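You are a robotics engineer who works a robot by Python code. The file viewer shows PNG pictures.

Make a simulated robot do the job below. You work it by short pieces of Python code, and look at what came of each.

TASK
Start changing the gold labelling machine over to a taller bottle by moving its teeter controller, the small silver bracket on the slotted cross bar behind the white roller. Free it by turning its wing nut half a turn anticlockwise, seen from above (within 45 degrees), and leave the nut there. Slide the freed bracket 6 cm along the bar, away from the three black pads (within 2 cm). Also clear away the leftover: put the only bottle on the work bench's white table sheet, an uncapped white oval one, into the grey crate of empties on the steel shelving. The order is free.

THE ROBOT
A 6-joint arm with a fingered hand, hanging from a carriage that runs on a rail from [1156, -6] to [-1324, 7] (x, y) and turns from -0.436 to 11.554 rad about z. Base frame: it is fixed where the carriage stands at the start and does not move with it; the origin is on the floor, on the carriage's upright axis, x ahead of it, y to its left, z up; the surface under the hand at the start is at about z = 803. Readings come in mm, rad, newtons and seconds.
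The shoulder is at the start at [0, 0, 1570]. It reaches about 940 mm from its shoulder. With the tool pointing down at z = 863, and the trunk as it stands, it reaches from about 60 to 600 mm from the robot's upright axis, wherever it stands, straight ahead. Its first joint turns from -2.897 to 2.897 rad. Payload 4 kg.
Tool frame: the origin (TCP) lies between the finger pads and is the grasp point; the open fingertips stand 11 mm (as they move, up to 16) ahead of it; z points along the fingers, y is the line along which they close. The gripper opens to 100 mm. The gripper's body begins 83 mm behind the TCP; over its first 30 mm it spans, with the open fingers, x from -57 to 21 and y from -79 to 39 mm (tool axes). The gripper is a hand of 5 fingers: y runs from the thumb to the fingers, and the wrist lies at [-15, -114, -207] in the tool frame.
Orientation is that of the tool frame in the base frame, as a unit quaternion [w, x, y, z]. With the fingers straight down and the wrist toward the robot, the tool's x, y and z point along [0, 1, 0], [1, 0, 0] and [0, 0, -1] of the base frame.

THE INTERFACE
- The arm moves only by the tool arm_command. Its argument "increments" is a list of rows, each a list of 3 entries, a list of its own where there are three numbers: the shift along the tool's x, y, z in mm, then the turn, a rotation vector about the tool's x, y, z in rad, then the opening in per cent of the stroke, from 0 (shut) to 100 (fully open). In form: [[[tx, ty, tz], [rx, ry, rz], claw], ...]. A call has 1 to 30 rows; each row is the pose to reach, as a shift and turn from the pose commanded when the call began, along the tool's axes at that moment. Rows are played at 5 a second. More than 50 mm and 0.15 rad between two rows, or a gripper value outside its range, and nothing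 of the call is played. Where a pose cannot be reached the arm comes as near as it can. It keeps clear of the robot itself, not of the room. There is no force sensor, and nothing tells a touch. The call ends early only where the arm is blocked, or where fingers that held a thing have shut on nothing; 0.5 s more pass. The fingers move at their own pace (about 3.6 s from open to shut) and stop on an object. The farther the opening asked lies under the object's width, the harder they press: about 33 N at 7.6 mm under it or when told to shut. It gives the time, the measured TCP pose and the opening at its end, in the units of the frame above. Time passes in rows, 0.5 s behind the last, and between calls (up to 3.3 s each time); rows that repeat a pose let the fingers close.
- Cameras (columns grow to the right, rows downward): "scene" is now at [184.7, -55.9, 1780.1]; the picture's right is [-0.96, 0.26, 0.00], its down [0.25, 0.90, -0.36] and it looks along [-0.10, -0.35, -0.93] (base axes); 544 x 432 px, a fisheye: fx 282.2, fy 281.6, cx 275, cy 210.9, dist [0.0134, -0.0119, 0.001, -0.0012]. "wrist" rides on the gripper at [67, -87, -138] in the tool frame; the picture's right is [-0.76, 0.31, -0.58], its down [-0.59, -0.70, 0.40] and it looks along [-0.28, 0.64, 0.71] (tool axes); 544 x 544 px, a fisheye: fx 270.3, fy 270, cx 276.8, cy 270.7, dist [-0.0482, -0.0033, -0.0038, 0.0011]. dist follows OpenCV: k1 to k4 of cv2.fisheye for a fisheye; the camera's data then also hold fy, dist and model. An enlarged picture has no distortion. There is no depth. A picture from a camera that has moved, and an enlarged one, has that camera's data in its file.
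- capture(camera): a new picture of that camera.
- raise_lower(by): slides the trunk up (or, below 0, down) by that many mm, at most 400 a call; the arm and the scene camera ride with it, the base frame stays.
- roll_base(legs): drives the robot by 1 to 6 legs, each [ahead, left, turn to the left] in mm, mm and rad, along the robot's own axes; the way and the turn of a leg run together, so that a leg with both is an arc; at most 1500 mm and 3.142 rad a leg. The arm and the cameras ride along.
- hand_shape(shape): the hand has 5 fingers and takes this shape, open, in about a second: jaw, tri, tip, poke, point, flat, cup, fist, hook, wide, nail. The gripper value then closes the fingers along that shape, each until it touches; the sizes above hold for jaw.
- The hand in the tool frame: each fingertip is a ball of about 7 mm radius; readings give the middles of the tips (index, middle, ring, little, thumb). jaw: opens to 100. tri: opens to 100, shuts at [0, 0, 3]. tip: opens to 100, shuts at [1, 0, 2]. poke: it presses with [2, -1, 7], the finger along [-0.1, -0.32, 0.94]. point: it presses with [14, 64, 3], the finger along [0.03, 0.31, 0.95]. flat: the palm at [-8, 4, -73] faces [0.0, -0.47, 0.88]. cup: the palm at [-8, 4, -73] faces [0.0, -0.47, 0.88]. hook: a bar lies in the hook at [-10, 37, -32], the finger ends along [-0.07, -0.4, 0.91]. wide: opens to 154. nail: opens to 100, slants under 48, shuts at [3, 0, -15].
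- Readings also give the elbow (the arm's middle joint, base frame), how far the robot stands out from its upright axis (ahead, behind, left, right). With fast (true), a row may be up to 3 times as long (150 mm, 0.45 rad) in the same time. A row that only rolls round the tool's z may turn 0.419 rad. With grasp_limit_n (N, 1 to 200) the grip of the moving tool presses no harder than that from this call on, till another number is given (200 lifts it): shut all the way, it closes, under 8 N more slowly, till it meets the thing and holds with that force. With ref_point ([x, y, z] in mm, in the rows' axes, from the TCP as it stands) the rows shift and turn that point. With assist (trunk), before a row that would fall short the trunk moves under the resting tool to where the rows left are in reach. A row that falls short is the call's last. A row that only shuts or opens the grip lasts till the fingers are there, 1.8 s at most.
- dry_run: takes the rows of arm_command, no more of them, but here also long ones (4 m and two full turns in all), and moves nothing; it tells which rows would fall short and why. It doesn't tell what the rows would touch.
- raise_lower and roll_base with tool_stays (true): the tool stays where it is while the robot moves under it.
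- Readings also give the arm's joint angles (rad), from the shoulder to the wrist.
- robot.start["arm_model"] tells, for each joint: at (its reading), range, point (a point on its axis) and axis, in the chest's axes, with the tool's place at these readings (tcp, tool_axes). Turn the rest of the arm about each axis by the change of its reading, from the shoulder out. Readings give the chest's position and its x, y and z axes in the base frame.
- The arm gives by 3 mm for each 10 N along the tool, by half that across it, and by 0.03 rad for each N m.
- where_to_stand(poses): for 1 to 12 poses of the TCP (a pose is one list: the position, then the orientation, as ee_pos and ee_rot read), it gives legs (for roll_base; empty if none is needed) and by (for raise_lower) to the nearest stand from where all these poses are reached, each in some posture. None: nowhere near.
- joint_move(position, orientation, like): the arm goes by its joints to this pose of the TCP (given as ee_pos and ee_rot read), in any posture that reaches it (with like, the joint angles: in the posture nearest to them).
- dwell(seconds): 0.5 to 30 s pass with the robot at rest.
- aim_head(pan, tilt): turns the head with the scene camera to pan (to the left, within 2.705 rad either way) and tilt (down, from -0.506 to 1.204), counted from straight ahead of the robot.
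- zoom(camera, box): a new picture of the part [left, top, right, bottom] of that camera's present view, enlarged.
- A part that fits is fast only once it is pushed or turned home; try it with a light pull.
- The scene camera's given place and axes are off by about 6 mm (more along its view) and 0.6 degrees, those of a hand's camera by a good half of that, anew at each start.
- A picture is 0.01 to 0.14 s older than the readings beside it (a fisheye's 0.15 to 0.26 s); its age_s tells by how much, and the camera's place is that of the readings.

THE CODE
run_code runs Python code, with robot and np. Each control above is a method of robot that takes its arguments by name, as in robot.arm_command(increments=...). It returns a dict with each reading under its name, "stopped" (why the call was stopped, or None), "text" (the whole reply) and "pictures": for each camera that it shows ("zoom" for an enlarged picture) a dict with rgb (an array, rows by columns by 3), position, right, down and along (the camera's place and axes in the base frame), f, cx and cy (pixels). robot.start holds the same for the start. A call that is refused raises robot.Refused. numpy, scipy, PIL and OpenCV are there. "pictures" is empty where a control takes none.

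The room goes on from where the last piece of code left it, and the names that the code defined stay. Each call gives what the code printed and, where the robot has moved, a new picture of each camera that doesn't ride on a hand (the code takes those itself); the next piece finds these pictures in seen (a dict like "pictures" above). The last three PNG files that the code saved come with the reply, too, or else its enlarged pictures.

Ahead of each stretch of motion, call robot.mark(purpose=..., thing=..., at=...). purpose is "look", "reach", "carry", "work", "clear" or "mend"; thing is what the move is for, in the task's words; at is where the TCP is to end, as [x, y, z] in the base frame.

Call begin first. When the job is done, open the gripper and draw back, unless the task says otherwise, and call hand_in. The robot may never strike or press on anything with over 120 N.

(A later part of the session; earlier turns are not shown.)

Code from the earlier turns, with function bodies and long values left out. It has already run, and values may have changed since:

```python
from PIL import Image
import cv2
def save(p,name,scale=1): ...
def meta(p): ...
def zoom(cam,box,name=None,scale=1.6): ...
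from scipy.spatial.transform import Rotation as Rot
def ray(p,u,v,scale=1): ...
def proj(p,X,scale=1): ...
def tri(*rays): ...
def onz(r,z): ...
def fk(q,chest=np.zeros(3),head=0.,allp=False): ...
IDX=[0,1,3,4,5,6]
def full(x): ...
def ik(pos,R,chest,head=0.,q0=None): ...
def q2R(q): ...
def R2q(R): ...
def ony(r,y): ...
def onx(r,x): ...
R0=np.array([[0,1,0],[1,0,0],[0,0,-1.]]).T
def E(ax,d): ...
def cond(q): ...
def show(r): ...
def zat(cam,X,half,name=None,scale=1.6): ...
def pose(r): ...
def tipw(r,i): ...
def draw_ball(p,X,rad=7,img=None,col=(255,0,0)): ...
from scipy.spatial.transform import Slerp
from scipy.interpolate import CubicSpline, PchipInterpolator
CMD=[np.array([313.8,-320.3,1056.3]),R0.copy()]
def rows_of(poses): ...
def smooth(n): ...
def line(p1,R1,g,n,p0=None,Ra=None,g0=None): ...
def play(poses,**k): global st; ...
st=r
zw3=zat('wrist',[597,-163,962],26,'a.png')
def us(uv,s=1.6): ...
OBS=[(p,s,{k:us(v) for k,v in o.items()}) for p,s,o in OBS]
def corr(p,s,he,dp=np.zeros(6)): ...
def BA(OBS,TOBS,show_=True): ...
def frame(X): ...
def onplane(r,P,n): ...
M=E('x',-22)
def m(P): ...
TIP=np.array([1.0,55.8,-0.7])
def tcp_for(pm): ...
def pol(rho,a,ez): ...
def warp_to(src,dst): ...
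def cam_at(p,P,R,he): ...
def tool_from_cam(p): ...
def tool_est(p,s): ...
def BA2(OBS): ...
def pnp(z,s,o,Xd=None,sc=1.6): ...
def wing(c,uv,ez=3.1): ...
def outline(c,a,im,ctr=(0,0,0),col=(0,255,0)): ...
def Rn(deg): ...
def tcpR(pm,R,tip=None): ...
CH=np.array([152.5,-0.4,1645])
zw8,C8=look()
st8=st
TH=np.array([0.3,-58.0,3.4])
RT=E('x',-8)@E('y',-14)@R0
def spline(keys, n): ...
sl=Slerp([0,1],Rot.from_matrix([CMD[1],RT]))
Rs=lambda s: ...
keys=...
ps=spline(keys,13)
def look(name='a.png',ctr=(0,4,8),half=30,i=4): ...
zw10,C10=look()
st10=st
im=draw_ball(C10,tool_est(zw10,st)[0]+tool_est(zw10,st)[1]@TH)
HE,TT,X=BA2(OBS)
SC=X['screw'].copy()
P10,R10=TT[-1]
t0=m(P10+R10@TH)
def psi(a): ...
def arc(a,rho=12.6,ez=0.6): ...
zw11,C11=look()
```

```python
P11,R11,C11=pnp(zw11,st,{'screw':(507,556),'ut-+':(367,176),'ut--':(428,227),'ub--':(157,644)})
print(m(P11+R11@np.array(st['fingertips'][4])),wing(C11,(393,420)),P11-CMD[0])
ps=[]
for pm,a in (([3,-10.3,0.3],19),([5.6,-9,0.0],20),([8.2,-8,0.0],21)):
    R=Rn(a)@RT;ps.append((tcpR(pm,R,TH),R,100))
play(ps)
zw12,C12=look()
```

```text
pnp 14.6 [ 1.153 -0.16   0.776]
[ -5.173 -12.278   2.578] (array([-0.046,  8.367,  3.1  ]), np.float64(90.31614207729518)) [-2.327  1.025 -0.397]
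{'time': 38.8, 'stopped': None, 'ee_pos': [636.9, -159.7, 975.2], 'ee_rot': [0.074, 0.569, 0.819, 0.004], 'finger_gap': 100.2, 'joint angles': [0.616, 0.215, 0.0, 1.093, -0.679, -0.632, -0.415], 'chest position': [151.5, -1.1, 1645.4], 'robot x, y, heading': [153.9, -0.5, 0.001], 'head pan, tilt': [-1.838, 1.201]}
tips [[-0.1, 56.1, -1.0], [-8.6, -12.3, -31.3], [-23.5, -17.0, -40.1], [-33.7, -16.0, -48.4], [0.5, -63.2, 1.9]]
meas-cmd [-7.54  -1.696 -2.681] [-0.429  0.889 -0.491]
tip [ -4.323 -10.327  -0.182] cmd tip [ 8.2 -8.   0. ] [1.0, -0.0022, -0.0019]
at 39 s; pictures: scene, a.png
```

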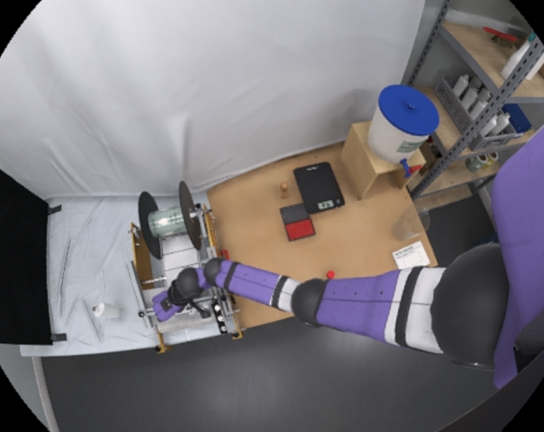

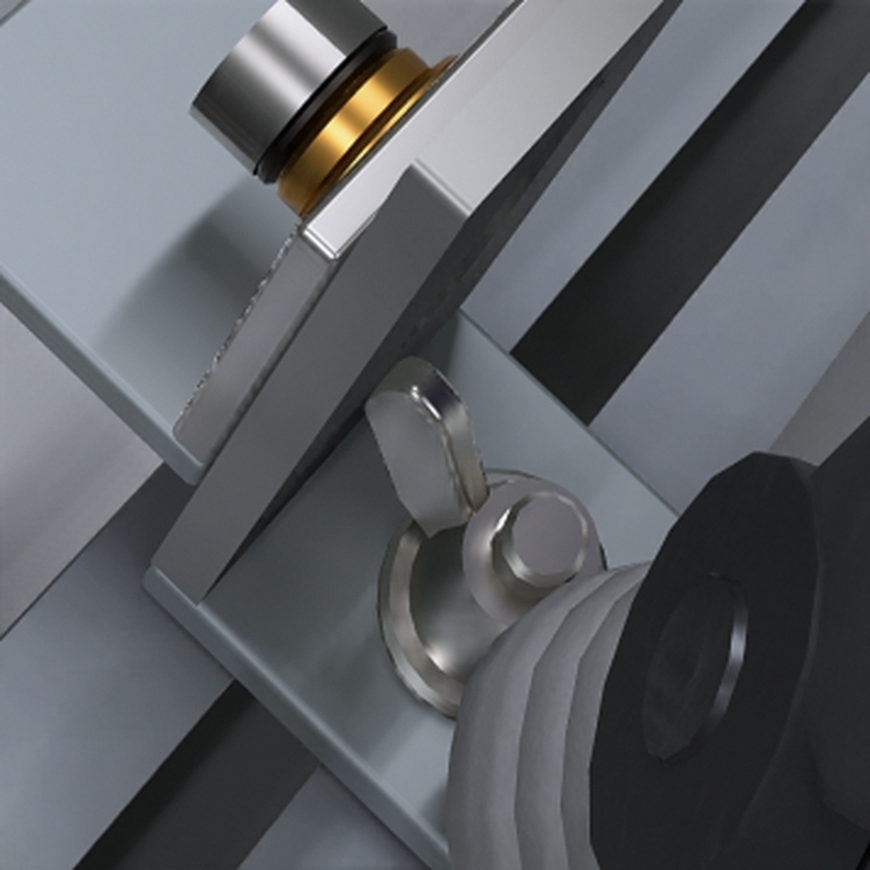

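```python
P12,R12,C12=pnp(zw12,st,{'screw':(548,537),'ut-+':(415,158),'ut--':(472,211),'ub--':(198,603)})
print(m(P12+R12@np.array(st['fingertips'][4])),wing(C12,(440,399)),P12-CMD[0])
zw13=zat('wrist',SC+M@np.array([-3,-3,6.]),45,'a.png')
zm13=zat('wrist',SC+[20,0,30],130,'b.png')
print(tool_from_cam(zw13)[0]-CMD[0],np.degrees(Rot.from_matrix(tool_from_cam(zw13)[1]@CMD[1].T).as_rotvec()))
print(st['text'])
```

```text
pnp 4.1 [-0.012  0.8   -1.026]
[-4.331 -9.195 -0.856] (array([-0.193,  8.117,  3.1  ]), np.float64(91.35883959327406)) [-7.151 -0.193 -2.296]
[-6.872 -0.524 -0.33 ] [-0.415  0.894 -0.305]
time: 38.8
ee_pos: [636.9, -159.7, 975.2]
ee_rot: [0.074, 0.569, 0.819, 0.004]
finger_gap: 100.2
shape: tip
fingertips: [[-0.1, 56.1, -1.0], [-8.6, -12.3, -31.3], [-23.5, -17.0, -40.1], [-33.7, -16.0, -48.4], [0.5, -63.2, 1.9]]
joint angles: [0.616, 0.215, 0.0, 1.093, -0.679, -0.632, -0.415]
elbow: [247.7, -66.2, 1288.7]
joints allow a turn about the tool's z of: [2.094, -0.698]
trunk travel left (down, up): [-598.0, 2.0]
robot x, y, heading: [153.9, -0.5, 0.001]
stands out: [546.0, 100.0, 99.0, 252.0]
chest position: [151.5, -1.1, 1645.4]
chest axes: [[1.0, -0.0022, -0.0019], [0.0021, 1.0, -0.0004], [0.0019, 0.0004, 1.0]]
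head pan, tilt: [-1.838, 1.201]
at 39 s; pictures: a.png, b.png
```

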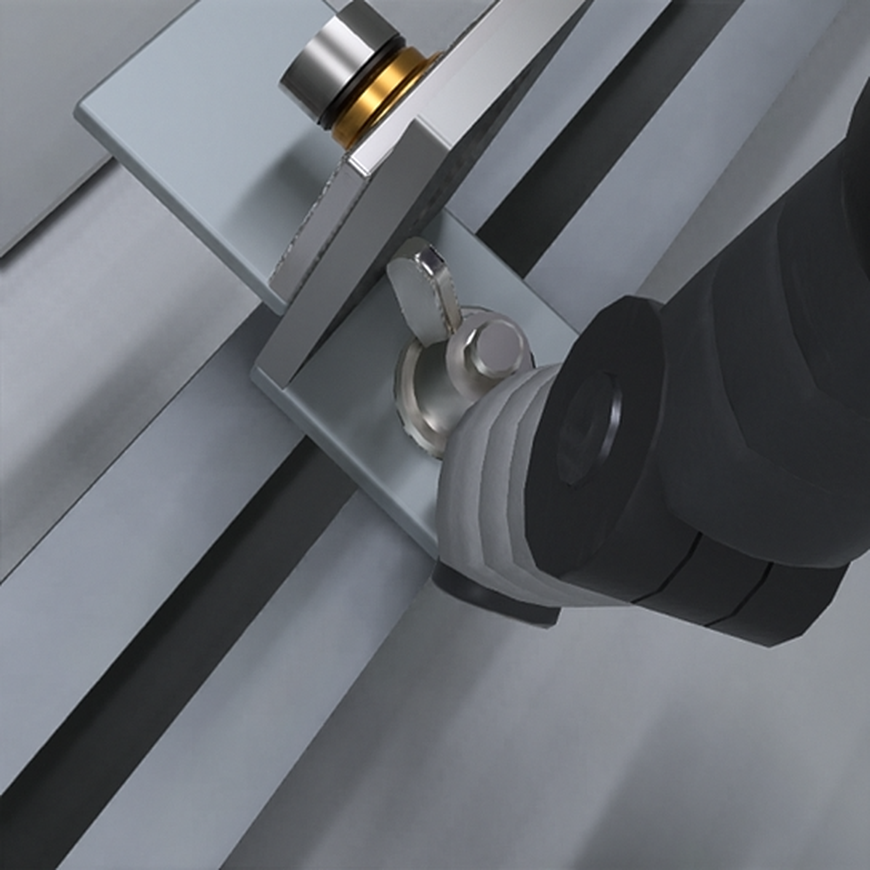

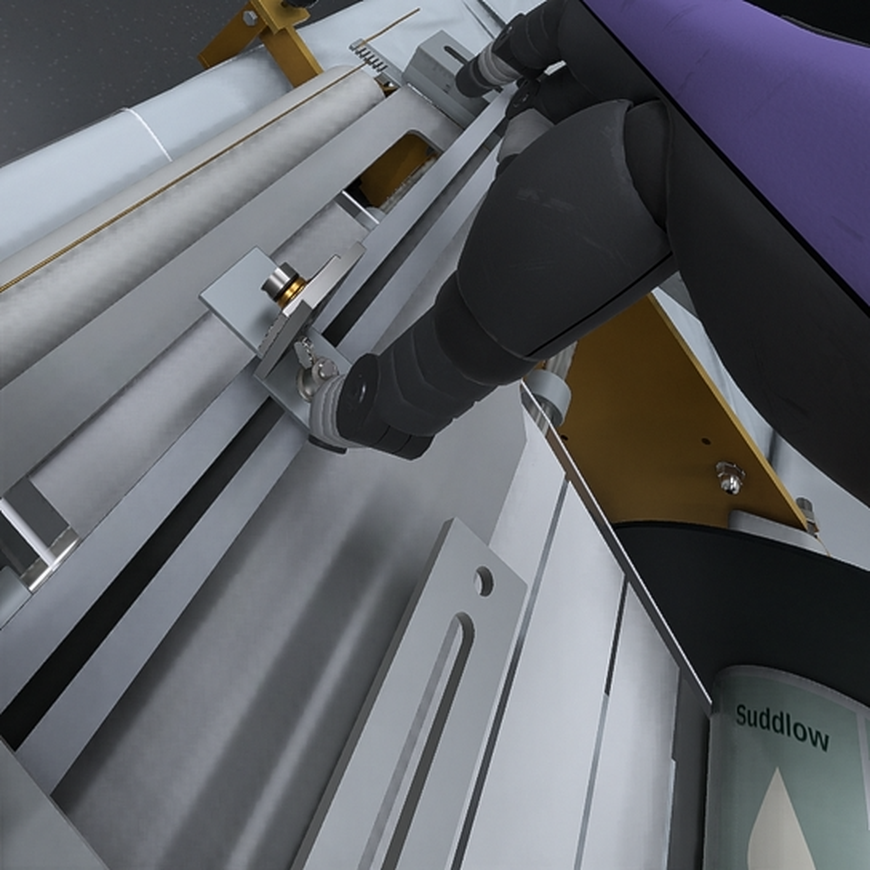

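```python
R=Rn(21)@RT
play([(tcpR(pm,R,TH),R,100) for pm in ([10,-9,0.5],[11.7,-9.5,0.9],[13.3,-9.7,1.0])])
zw14,C14=look(ctr=(-2,0,6),half=38);print(st['chest axes'])
```

```text
{'time': 40.6, 'stopped': None, 'ee_pos': [648.4, -158.8, 979.5], 'ee_rot': [0.079, 0.566, 0.821, 0.01], 'finger_gap': 100.1, 'joint angles': [0.611, 0.236, 0.0, 1.061, -0.677, -0.609, -0.422], 'chest position': [152.9, -1.0, 1644.7], 'robot x, y, heading': [154.0, -0.5, 0.001], 'head pan, tilt': [-1.838, 1.201]}
tips [[-0.1, 56.1, -1.0], [-8.6, -12.3, -31.3], [-23.5, -17.0, -40.1], [-33.7, -16.0, -48.4], [0.2, -58.1, 3.2]]
meas-cmd [-1.14   0.406  0.055] [-0.218  0.044 -0.032]
tip [12.473 -8.581  2.38 ] cmd tip [13.3 -9.7  1. ] [1.0, -0.0021, 0.0001]
[[1.0, -0.0021, 0.0001], [0.0021, 1.0, -0.0001], [-0.0001, 0.0001, 1.0]]
at 41 s; pictures: scene, a.png
```

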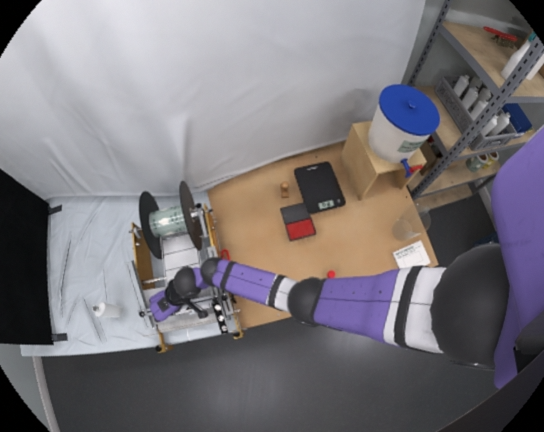

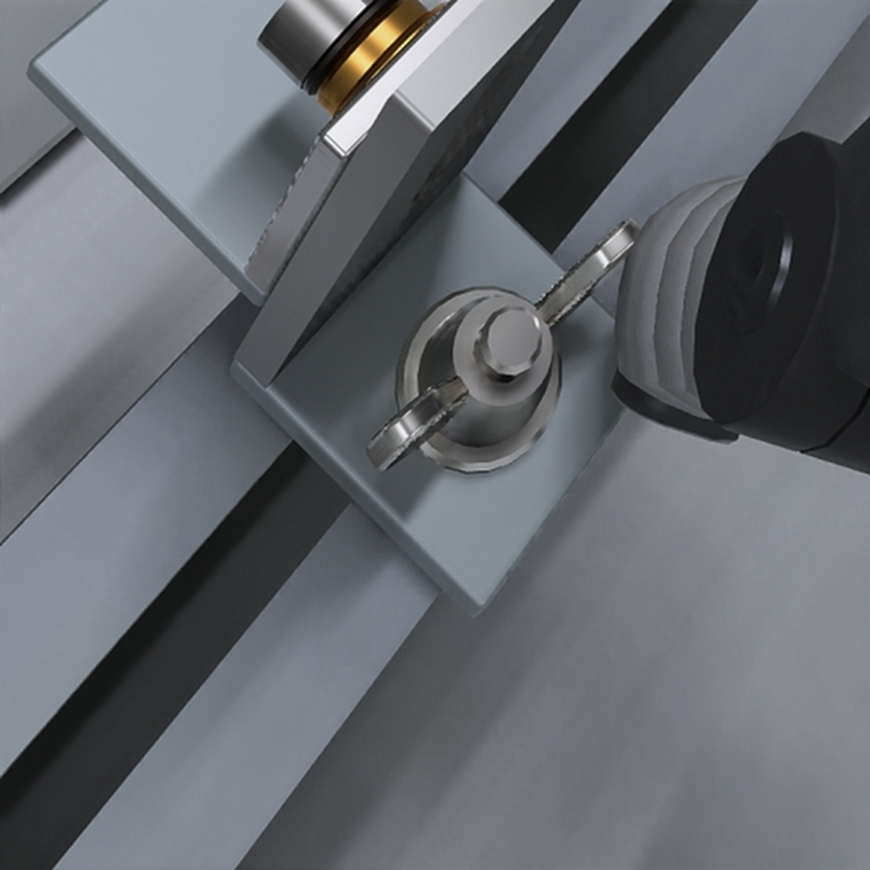

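```python
P14,R14,C14=pnp(zw14,st,{'screw':(514,334),'ut-+':(393,90),'ut--':(435,131),'ub--':(268,387),'f-+':(28,68),'pl--':(479,607)})
tt=m(P14+R14@TH);print(tt,wing(C14,(620,240)),wing(C14,(398,432)))
OFF=np.array([13.3,-9.7,1.0])-tt;print('offset',OFF)
OFF=np.clip(OFF,-1.2,1.2)
ps=[]
for a,rho,ps_ in ((327,13.5,22),(332,12.3,23),(339,12,24),(346,12,25),(353,12,26),(358,12,27),(362,12,27)):
    R=Rn(ps_)@RT;ps.append((tcpR(pol(rho,a,1.0)+OFF,R,TH),R,100))
play(ps)
zw15,C15=look(ctr=(-2,0,6),half=38)
```

```text
pnp 49.0 [-1.508 -1.004 -0.221]
[11.09  -9.331  1.613] (array([ 8.531, -1.518,  3.1  ]), np.float64(-10.090449790458061)) (array([-9.967,  2.123,  3.1  ]), np.float64(167.9775133690123))
offset [ 2.21  -0.369 -0.613]
{'time': 42.4, 'stopped': None, 'ee_pos': [647.4, -147.3, 974.0], 'ee_rot': [0.063, 0.522, 0.851, 0.003], 'finger_gap': 100.2, 'joint angles': [0.604, 0.281, 0.0, 0.991, -0.742, -0.648, -0.466], 'chest position': [153.0, -1.3, 1644.7], 'robot x, y, heading': [154.0, -0.5, 0.001], 'head pan, tilt': [-1.838, 1.201]}
tips [[-0.1, 56.1, -1.0], [-8.6, -12.3, -31.3], [-23.5, -17.0, -40.1], [-33.7, -16.0, -48.4], [-1.8, -58.5, 3.6]]
meas-cmd [-0.1   -1.998  0.834] [-0.264 -0.048  0.453]
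tip [13.174 -2.705  0.108] cmd tip [13.193  0.05   0.387] [1.0, -0.0021, 0.0002]
at 43 s; pictures: scene, a.png
```

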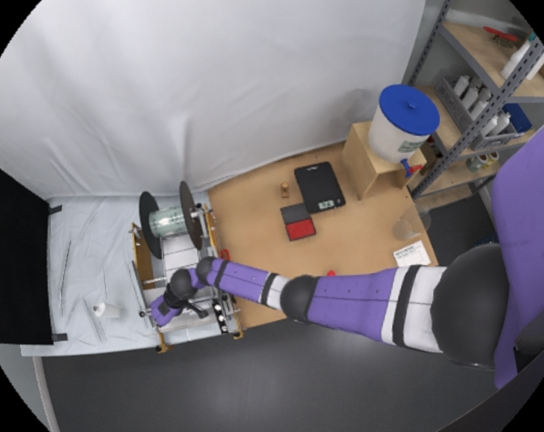

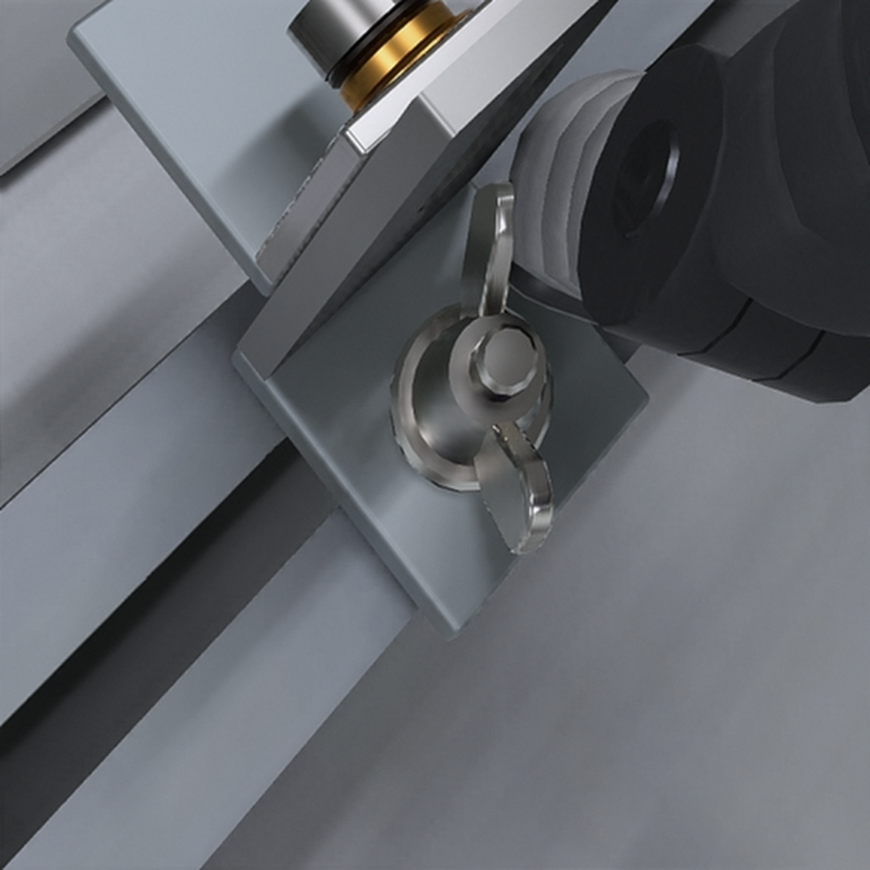

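```python
P15,R15,C15=pnp(zw15,st,{'screw':(509,356),'ut-+':(419,89),'ut--':(457,135),'ub--':(267,379),'f-+':(67,31),'pl--':(455,632),'pl+-':(651,393)})
a=wing(C15,(504,215))[0];b=wing(C15,(539,492))[0];d=a-b
print(m(P15+R15@np.array(st['fingertips'][4])),a,b,np.degrees(np.arctan2(d[1],d[0])))
C3=cam_at(zw3,*TT[2],HE);a=wing(C3,(392,580))[0];b=wing(C3,(559,728))[0];d=a-b;print('start',np.degrees(np.arctan2(d[1],d[0])))
zb15=zat('scene',SC,14,'a.png')
```

```text
pnp 54.3 [-0.806 -0.025 -0.912]
[12.397 -2.433 -0.768] [4.53  6.837 3.1  ] [-5.103 -7.017  3.1  ] 55.18919069246999
start 79.67771904269841
at 43 s; pictures: a.png
```

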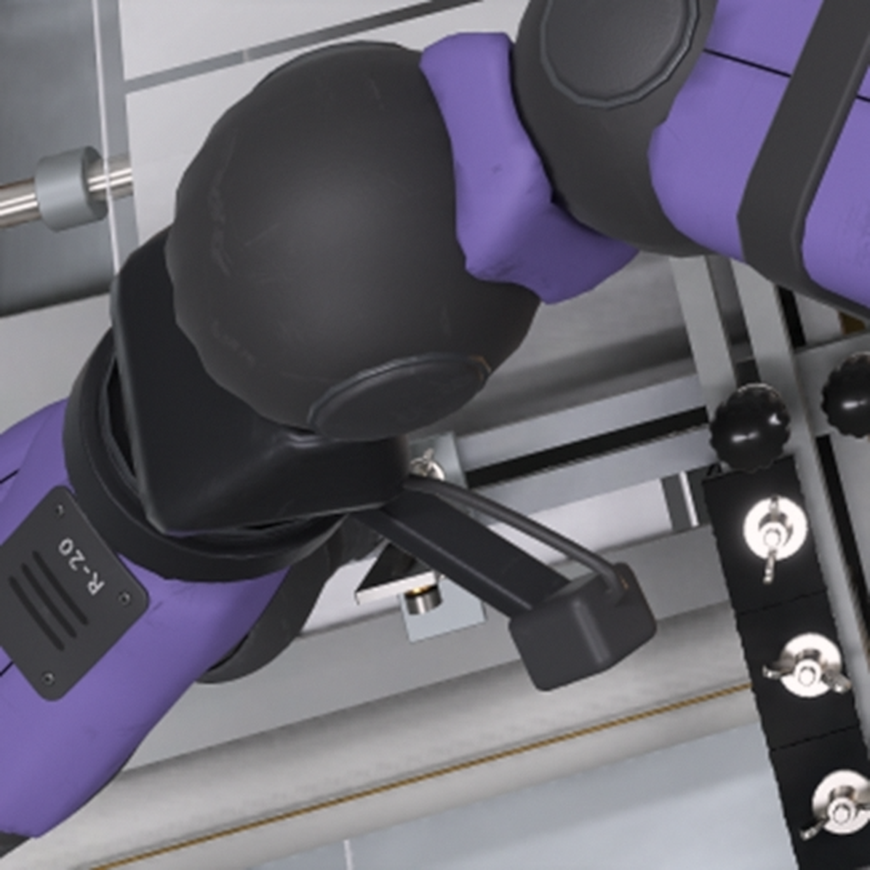

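```python
im=draw_ball(C15,P15+R15@np.array(st['fingertips'][4]))
for k in X:
    u,v=proj(C15,X[k])[0];cv2.circle(im,(int(u*16),int(v*16)),24,(255,0,0),-1,cv2.LINE_AA,4)
im=outline(C15,55,im);im=outline(C15,38,im,col=(0,200,255))
Image.fromarray(im).resize((1088,1088),Image.LANCZOS).save('a.png')
zw16=zat('wrist',SC+M@np.array([3,2,6.]),45,'b.png')
print(meta(zw15),meta(zw16))
im=draw_ball(C14,P14+R14@TH);im=outline(C14,-11,im)
Image.fromarray(im).resize((1088,1088),Image.LANCZOS).save('c.png')
```

```text
{'position': array([ 524.7, -116.5, 1096.1]), 'right': array([ 0.544, -0.5  ,  0.674]), 'down': array([-0.319, -0.866, -0.386]), 'along': array([ 0.776, -0.005, -0.63 ]), 'f': 1160.9, 'cx': 565.7, 'cy': -495.1, 'age_s': 0.237} {'position': array([ 524.7, -116.5, 1096.1]), 'right': array([ 0.544, -0.5  ,  0.674]), 'down': array([-0.319, -0.866, -0.386]), 'along': array([ 0.776, -0.005, -0.63 ]), 'f': 1028.5, 'cx': 516.0, 'cy': -368.2, 'age_s': 0.237}
at 43 s; pictures: a.png, b.png, c.png
```

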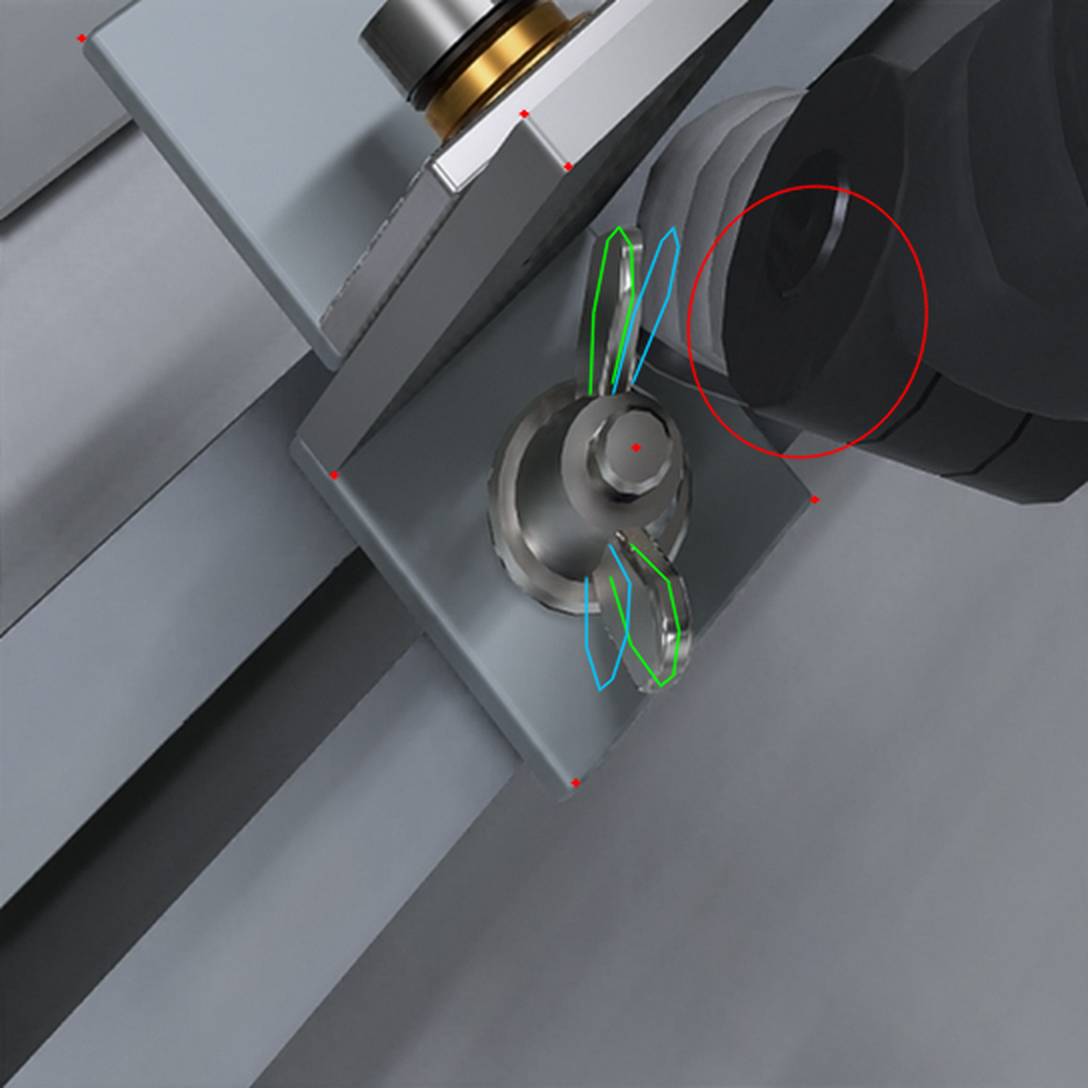

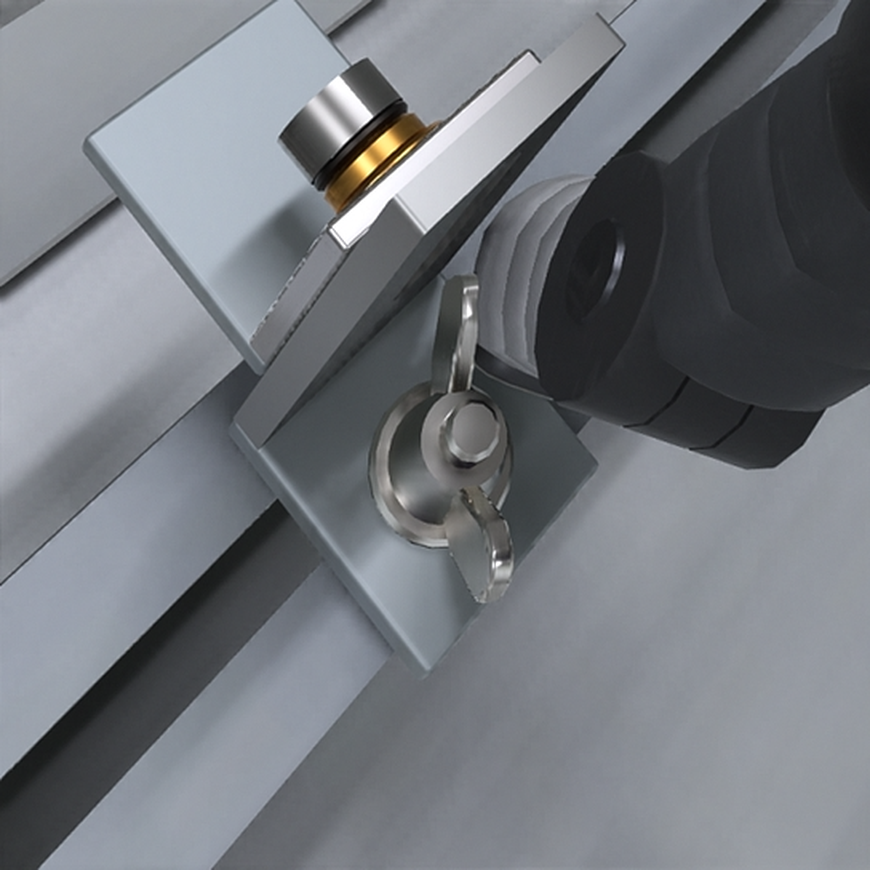

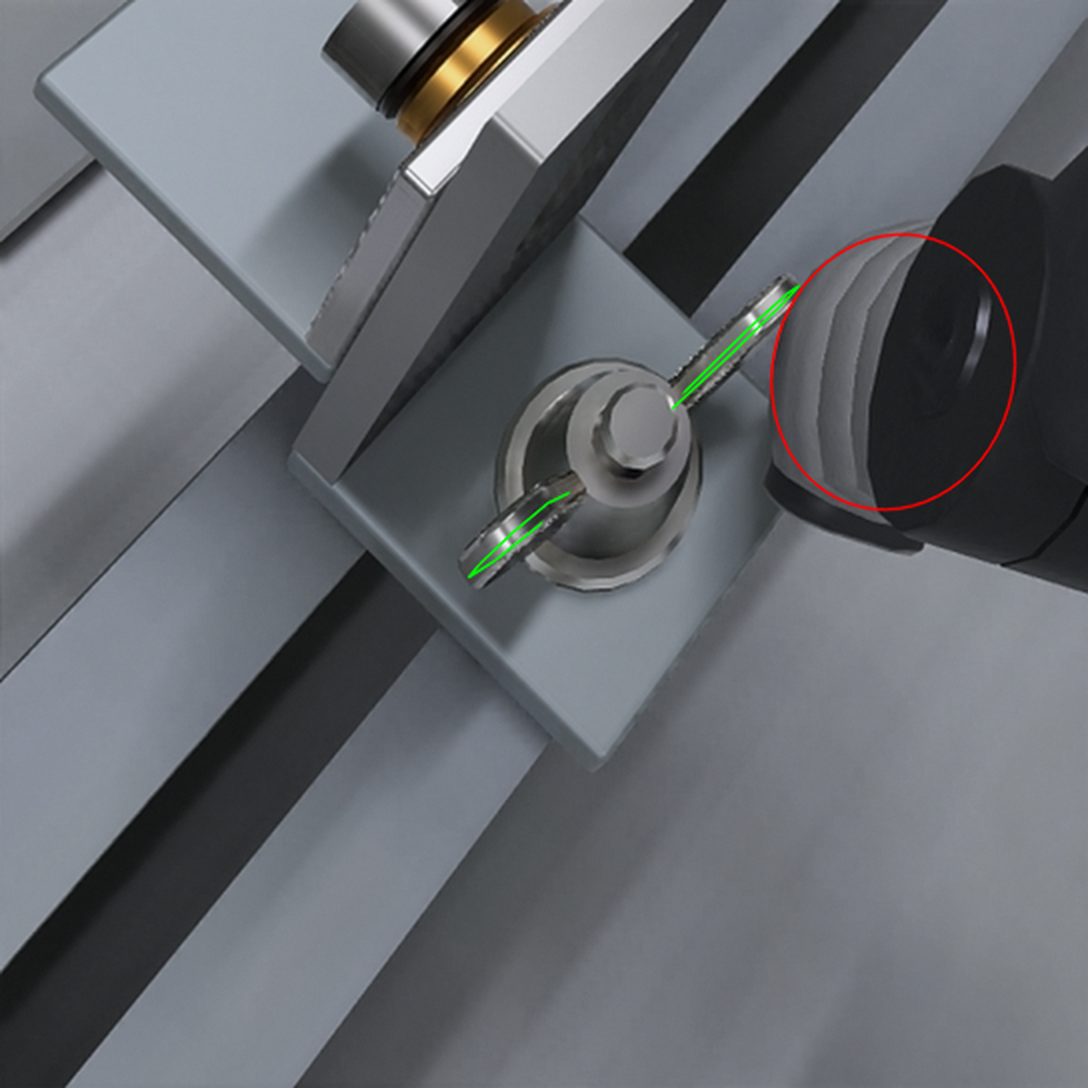

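```python
def K(t,pm,a,g=100): 
    R=Rn(a)@RT;return (t,tcpR(pm,R,TH),R,g)
keys=[(0,CMD[0],CMD[1],100),K(2,[15,-4,8],26),K(4,[8,-6,18],20),K(6,[-9,-5,18],11),K(8,[-17,-1,10],4),K(10,[-17,0,3],2)]
ps=spline(keys,10)
robot.mark(purpose='reach',thing='wing nut',at=ps[-1][0].tolist())
play(ps)
zw17,C17=look(ctr=(-4,3,6),half=42)
```

```text
{'time': 45.2, 'stopped': None, 'ee_pos': [621.1, -164.6, 982.9], 'ee_rot': [0.13, 0.682, 0.719, 0.034], 'finger_gap': 98.4, 'joint angles': [0.569, 0.019, 0.0, 1.306, -0.421, -0.466, -0.309], 'chest position': [152.9, -0.9, 1644.7], 'robot x, y, heading': [154.0, -0.5, 0.001], 'head pan, tilt': [-1.838, 1.201]}
tips [[-0.1, 56.1, -1.0], [-8.6, -12.3, -31.3], [-23.5, -17.0, -40.1], [-33.7, -16.0, -48.4], [1.5, -57.9, 2.2]]
meas-cmd [-0.339  1.768 -1.595] [-0.093  0.034  0.124]
tip [-17.02    1.837   5.342] cmd tip [-17.  -0.   3.] [1.0, -0.002, 0.0001]
at 45 s; pictures: scene, a.png
```

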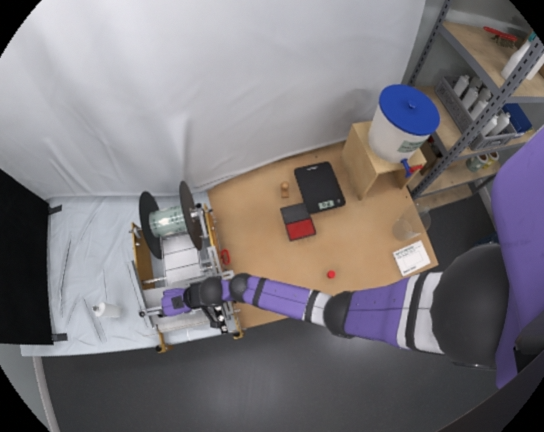

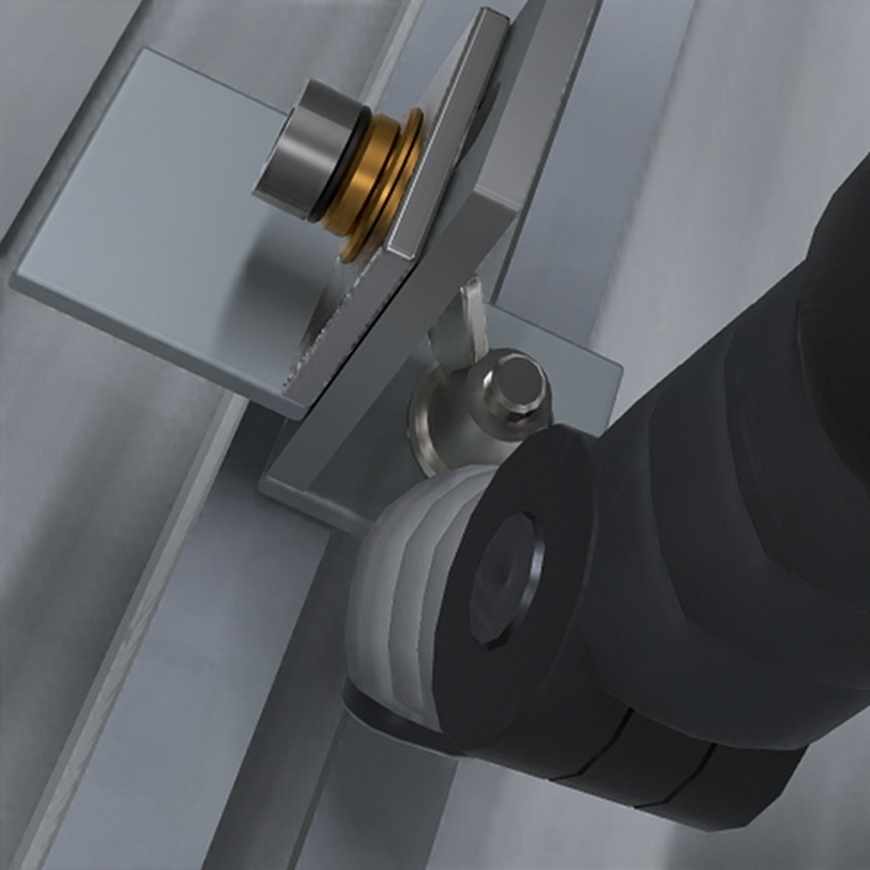

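```python
P17,R17,C17=pnp(zw17,st,{'screw':(519,379),'ut-+':(473,189),'ut--':(518,210),'ub--':(304,490),'f-+':(11,273),'f++':(145,46),'pl+-':(624,368)})
t=P17+R17@np.array(st['fingertips'][4]);print(m(t),m(P17+R17@TH),P17-CMD[0])
im=draw_ball(C17,t);im=draw_ball(C17,P17+R17@TH,img=im,col=(255,255,0))
im=outline(C17,55,im);im=outline(C17,40,im,col=(0,200,255))
Image.fromarray(im[100:500,150:500]).resize((1050,1200),Image.LANCZOS).save('a.png')
zb17=zat('scene',SC,14,'b.png')
```

```text
pnp 51.6 [-1.487  0.205  2.49 ]
[-18.548   0.88    7.83 ] [-18.321   0.012   6.386] [-1.29   1.559  2.963]
at 45 s; pictures: a.png, b.png
```

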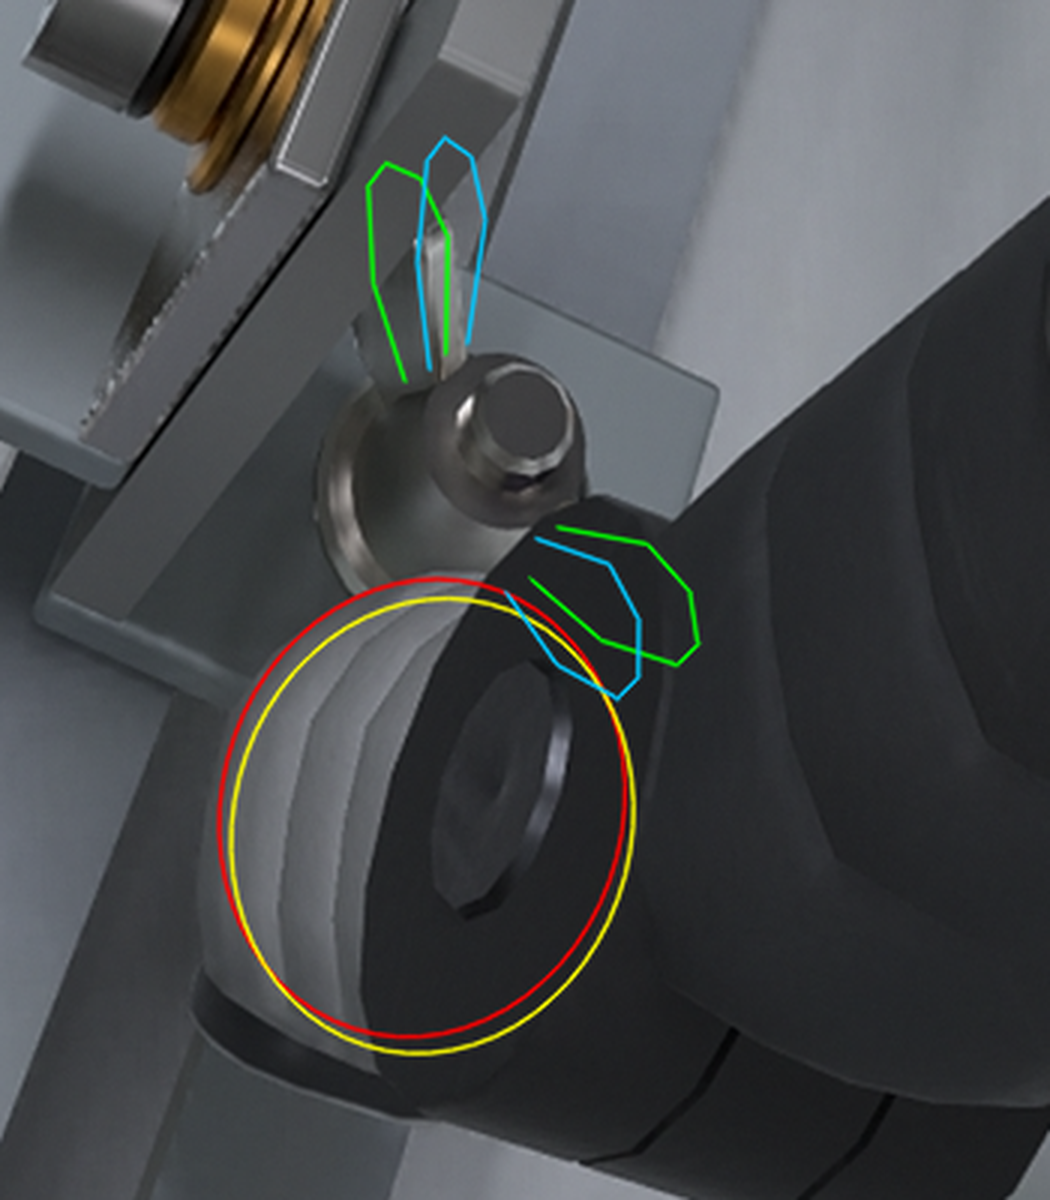

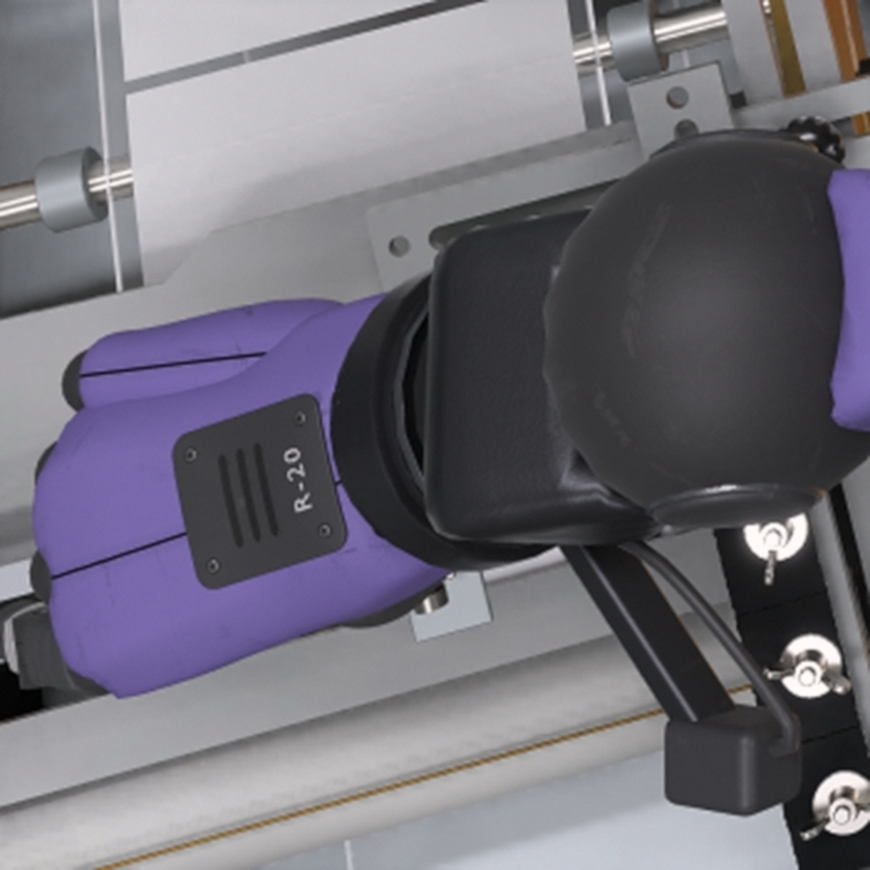

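```python
TH=np.array([1.0,-58,2.7])
R=Rn(2)@RT
ps=[(tcpR(np.array(pm)+[0.3,-0.4,0],R,TH),R,100) for pm in ([-14.2,-1.2,1.4],[-12,-3,0.6],[-11.3,-4.8,0.6],[-10.5,-6.4,0.6],[-9.5,-7.8,0.6])]
robot.mark(purpose='work',thing='wing nut',at=ps[-1][0].tolist())
play(ps)
zw18,C18=look(ctr=(-4,3,6),half=42)
zb18=zat('scene',SC,14,'b.png')
```

```text
{'time': 47.1, 'stopped': None, 'ee_pos': [627.3, -174.1, 984.6], 'ee_rot': [0.129, 0.682, 0.719, 0.034], 'finger_gap': 99.8, 'joint angles': [0.583, 0.049, 0.0, 1.272, -0.431, -0.466, -0.314], 'chest position': [152.8, -0.8, 1644.7], 'robot x, y, heading': [154.0, -0.5, 0.001], 'head pan, tilt': [-1.838, 1.201]}
tips [[-0.1, 56.1, -1.0], [-8.6, -12.3, -31.3], [-23.5, -17.0, -40.1], [-33.7, -16.0, -48.4], [-0.5, -58.7, 2.8]]
meas-cmd [-2.126  1.552 -0.165] [-0.015  0.117  0.128]
tip [-12.146  -8.16    0.641] cmd tip [-9.2 -8.2  0.6] [1.0, -0.002, -0.0001]
at 47 s; pictures: scene, a.png, b.png
```

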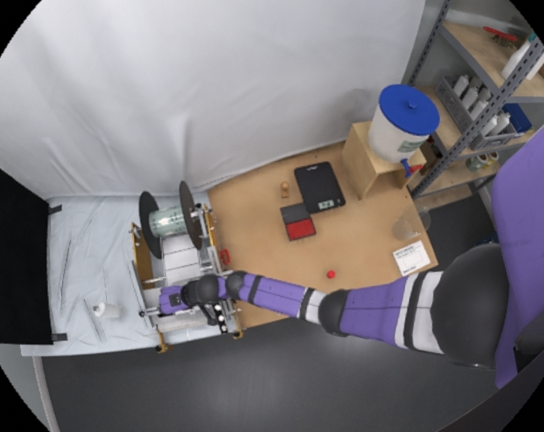

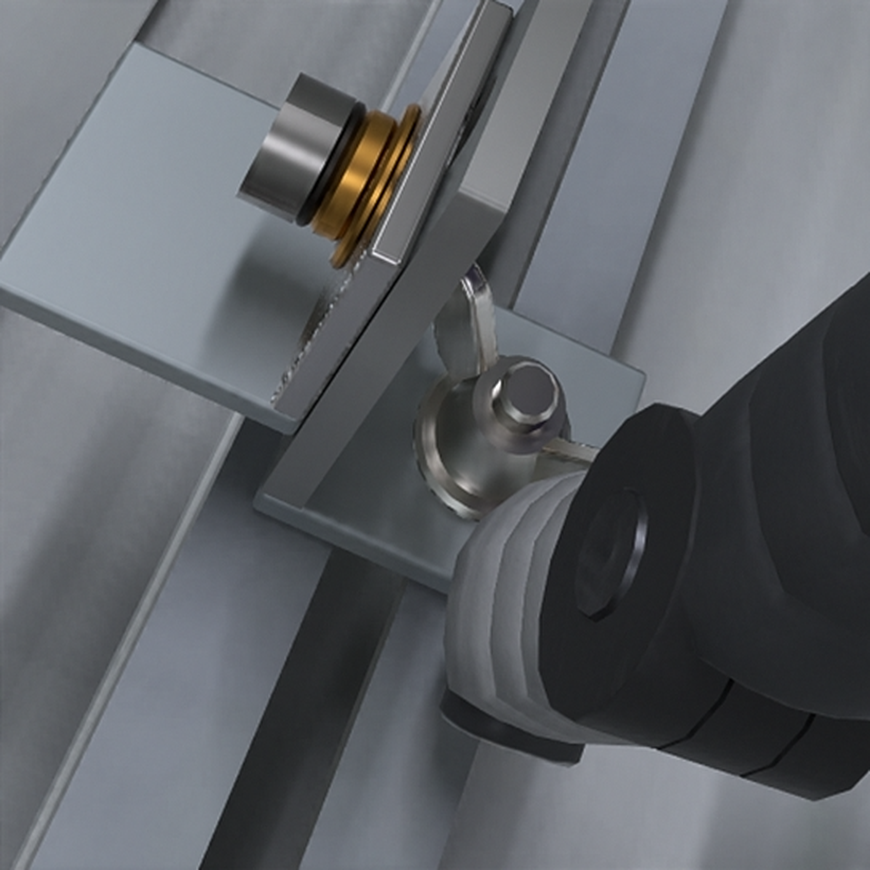

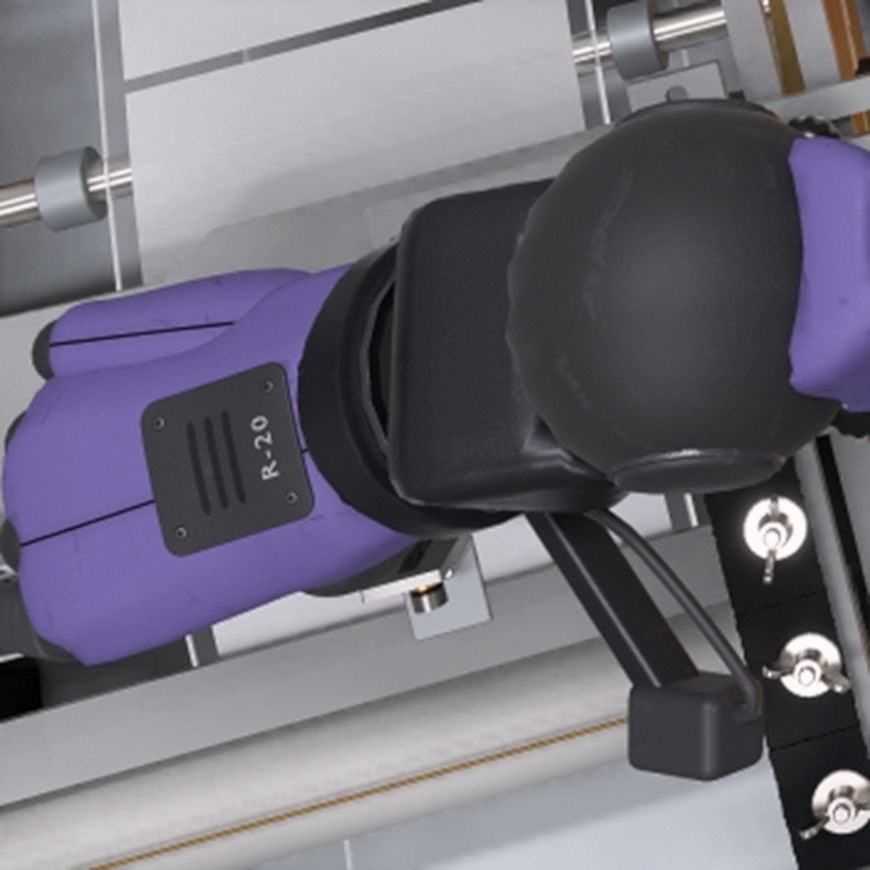

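```python
RP=E('x',-14)@E('y',-17)@R0
R=Rn(2)@RT;sl=Slerp([0,1],Rot.from_matrix([R,RP]))
ps=[(tcpR(pm,R,TH),R,100) for pm in ([-7.8,-8.7,0.6],[-6.7,-9,0.6],[-6.5,-9,0.6],[-7.5,-8.5,0.6])]
for s,pm in zip((0.15,0.4,0.7,0.9,1),([-12,-6,1.5],[-18,-1,3],[-22,6,4],[-23,11,4],[-22,13,4])):
    Rr=sl(s).as_matrix();ps.append((tcpR(pm,Rr,TH),Rr,100))
robot.mark(purpose='work',thing='wing nut',at=ps[-1][0].tolist())
play(ps)
zw19,C19=look(ctr=(-6,6,6),half=48)
zb19=zat('scene',SC,14,'b.png')
```

```text
{'time': 49.4, 'stopped': None, 'ee_pos': [614.2, -154.1, 983.0], 'ee_rot': [0.19, 0.682, 0.706, 0.016], 'finger_gap': 99.4, 'joint angles': [0.466, -0.059, 0.0, 1.351, -0.253, -0.34, -0.387], 'chest position': [152.8, -0.9, 1644.7], 'robot x, y, heading': [154.0, -0.5, 0.001], 'head pan, tilt': [-1.838, 1.201]}
tips [[-0.1, 56.1, -1.0], [-8.6, -12.3, -31.3], [-23.5, -17.0, -40.1], [-33.7, -16.0, -48.4], [-0.4, -57.7, 2.9]]
meas-cmd [-1.338 -0.005 -0.276] [-0.269  0.095 -0.173]
tip [-22.461  12.124   4.146] cmd tip [-22.  13.   4.] [1.0, -0.002, 0.0]
at 49 s; pictures: scene, a.png, b.png
```

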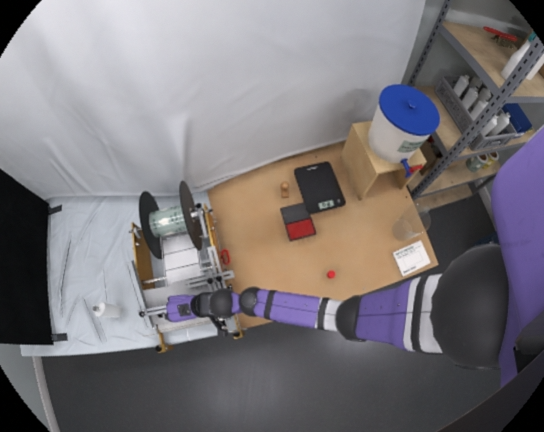

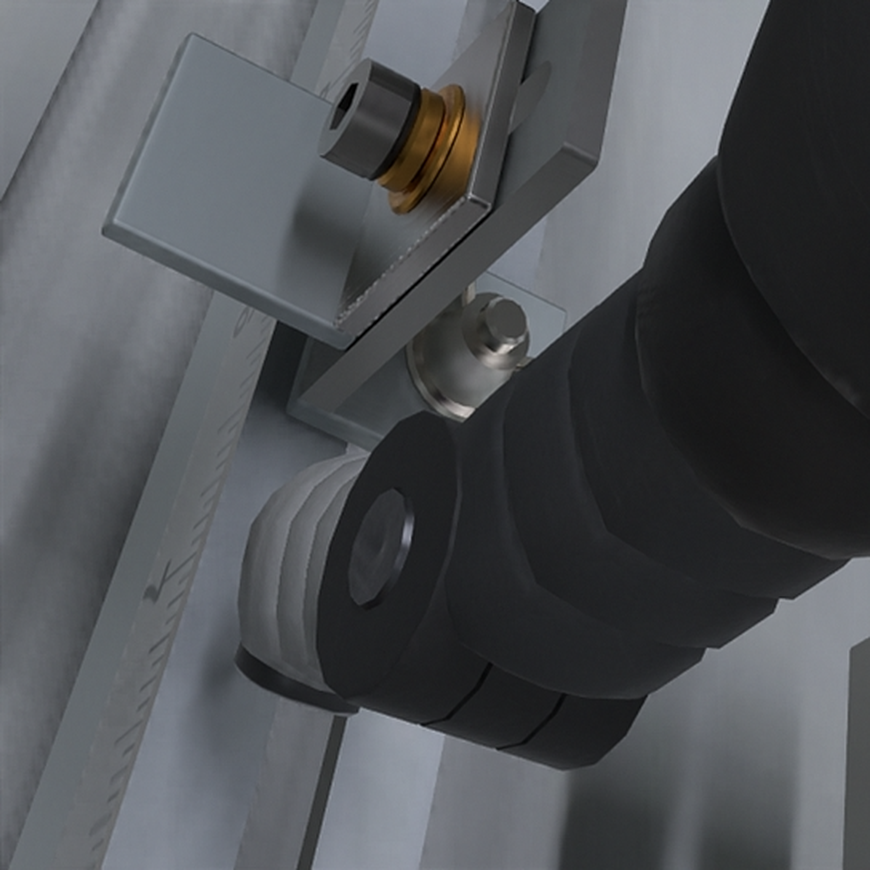

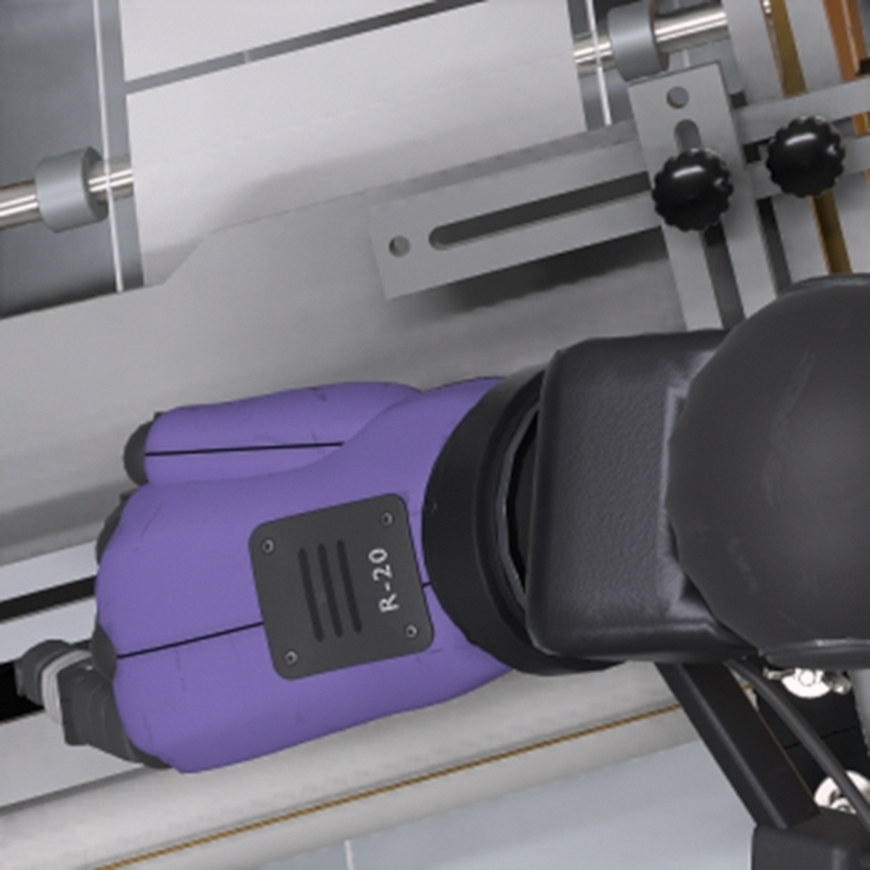

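```python
P19,R19,C19=pnp(zw19,st,{'screw':(507,317),'ut-+':(562,143),'ut--':(600,161),'ub--':(327,413),'f-+':(104,222),'f++':(191,32),'pl+-':(567,310)})
print(m(P19+R19@np.array(st['fingertips'][4])),P19-CMD[0],wing(C19,(468,290),-2),wing(C19,(528,359),-2))
robot.mark(purpose='work',thing='teeter controller bracket',at=tcpR([45,14,4],RP,TH).tolist())
play([(tcpR([x,14,4],RP,TH),RP,100) for x in (-19,-15.5,-12,-9)])
zw20,C20=look(ctr=(0,6,6),half=48)
```

```text
pnp 58.2 [-4.054 -2.635  0.135]
[-26.525   9.612   3.312] [-4.81  -1.985  0.211] (array([ 2.256,  3.351, -2.   ]), np.float64(56.04533137199772)) (array([-1.299, -3.691, -2.   ]), np.float64(-109.38230187188047))
{'time': 50.4, 'stopped': None, 'ee_pos': [626.9, -153.2, 983.2], 'ee_rot': [0.188, 0.682, 0.706, 0.017], 'finger_gap': 99.9, 'joint angles': [0.443, -0.028, 0.0, 1.319, -0.232, -0.337, -0.38], 'chest position': [152.8, -0.9, 1644.7], 'robot x, y, heading': [154.0, -0.5, 0.001], 'head pan, tilt': [-1.838, 1.201]}
tips [[-0.1, 56.1, -1.0], [-8.6, -12.3, -31.3], [-23.5, -17.0, -40.1], [-33.7, -16.0, -48.4], [0.4, -59.1, 3.1]]
meas-cmd [-1.638 -0.032  0.298] [-0.032  0.179 -0.148]
tip [-11.665  14.067   3.796] cmd tip [-9. 14.  4.] [1.0, -0.0021, 0.0]
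at 50 s; pictures: scene, a.png
```

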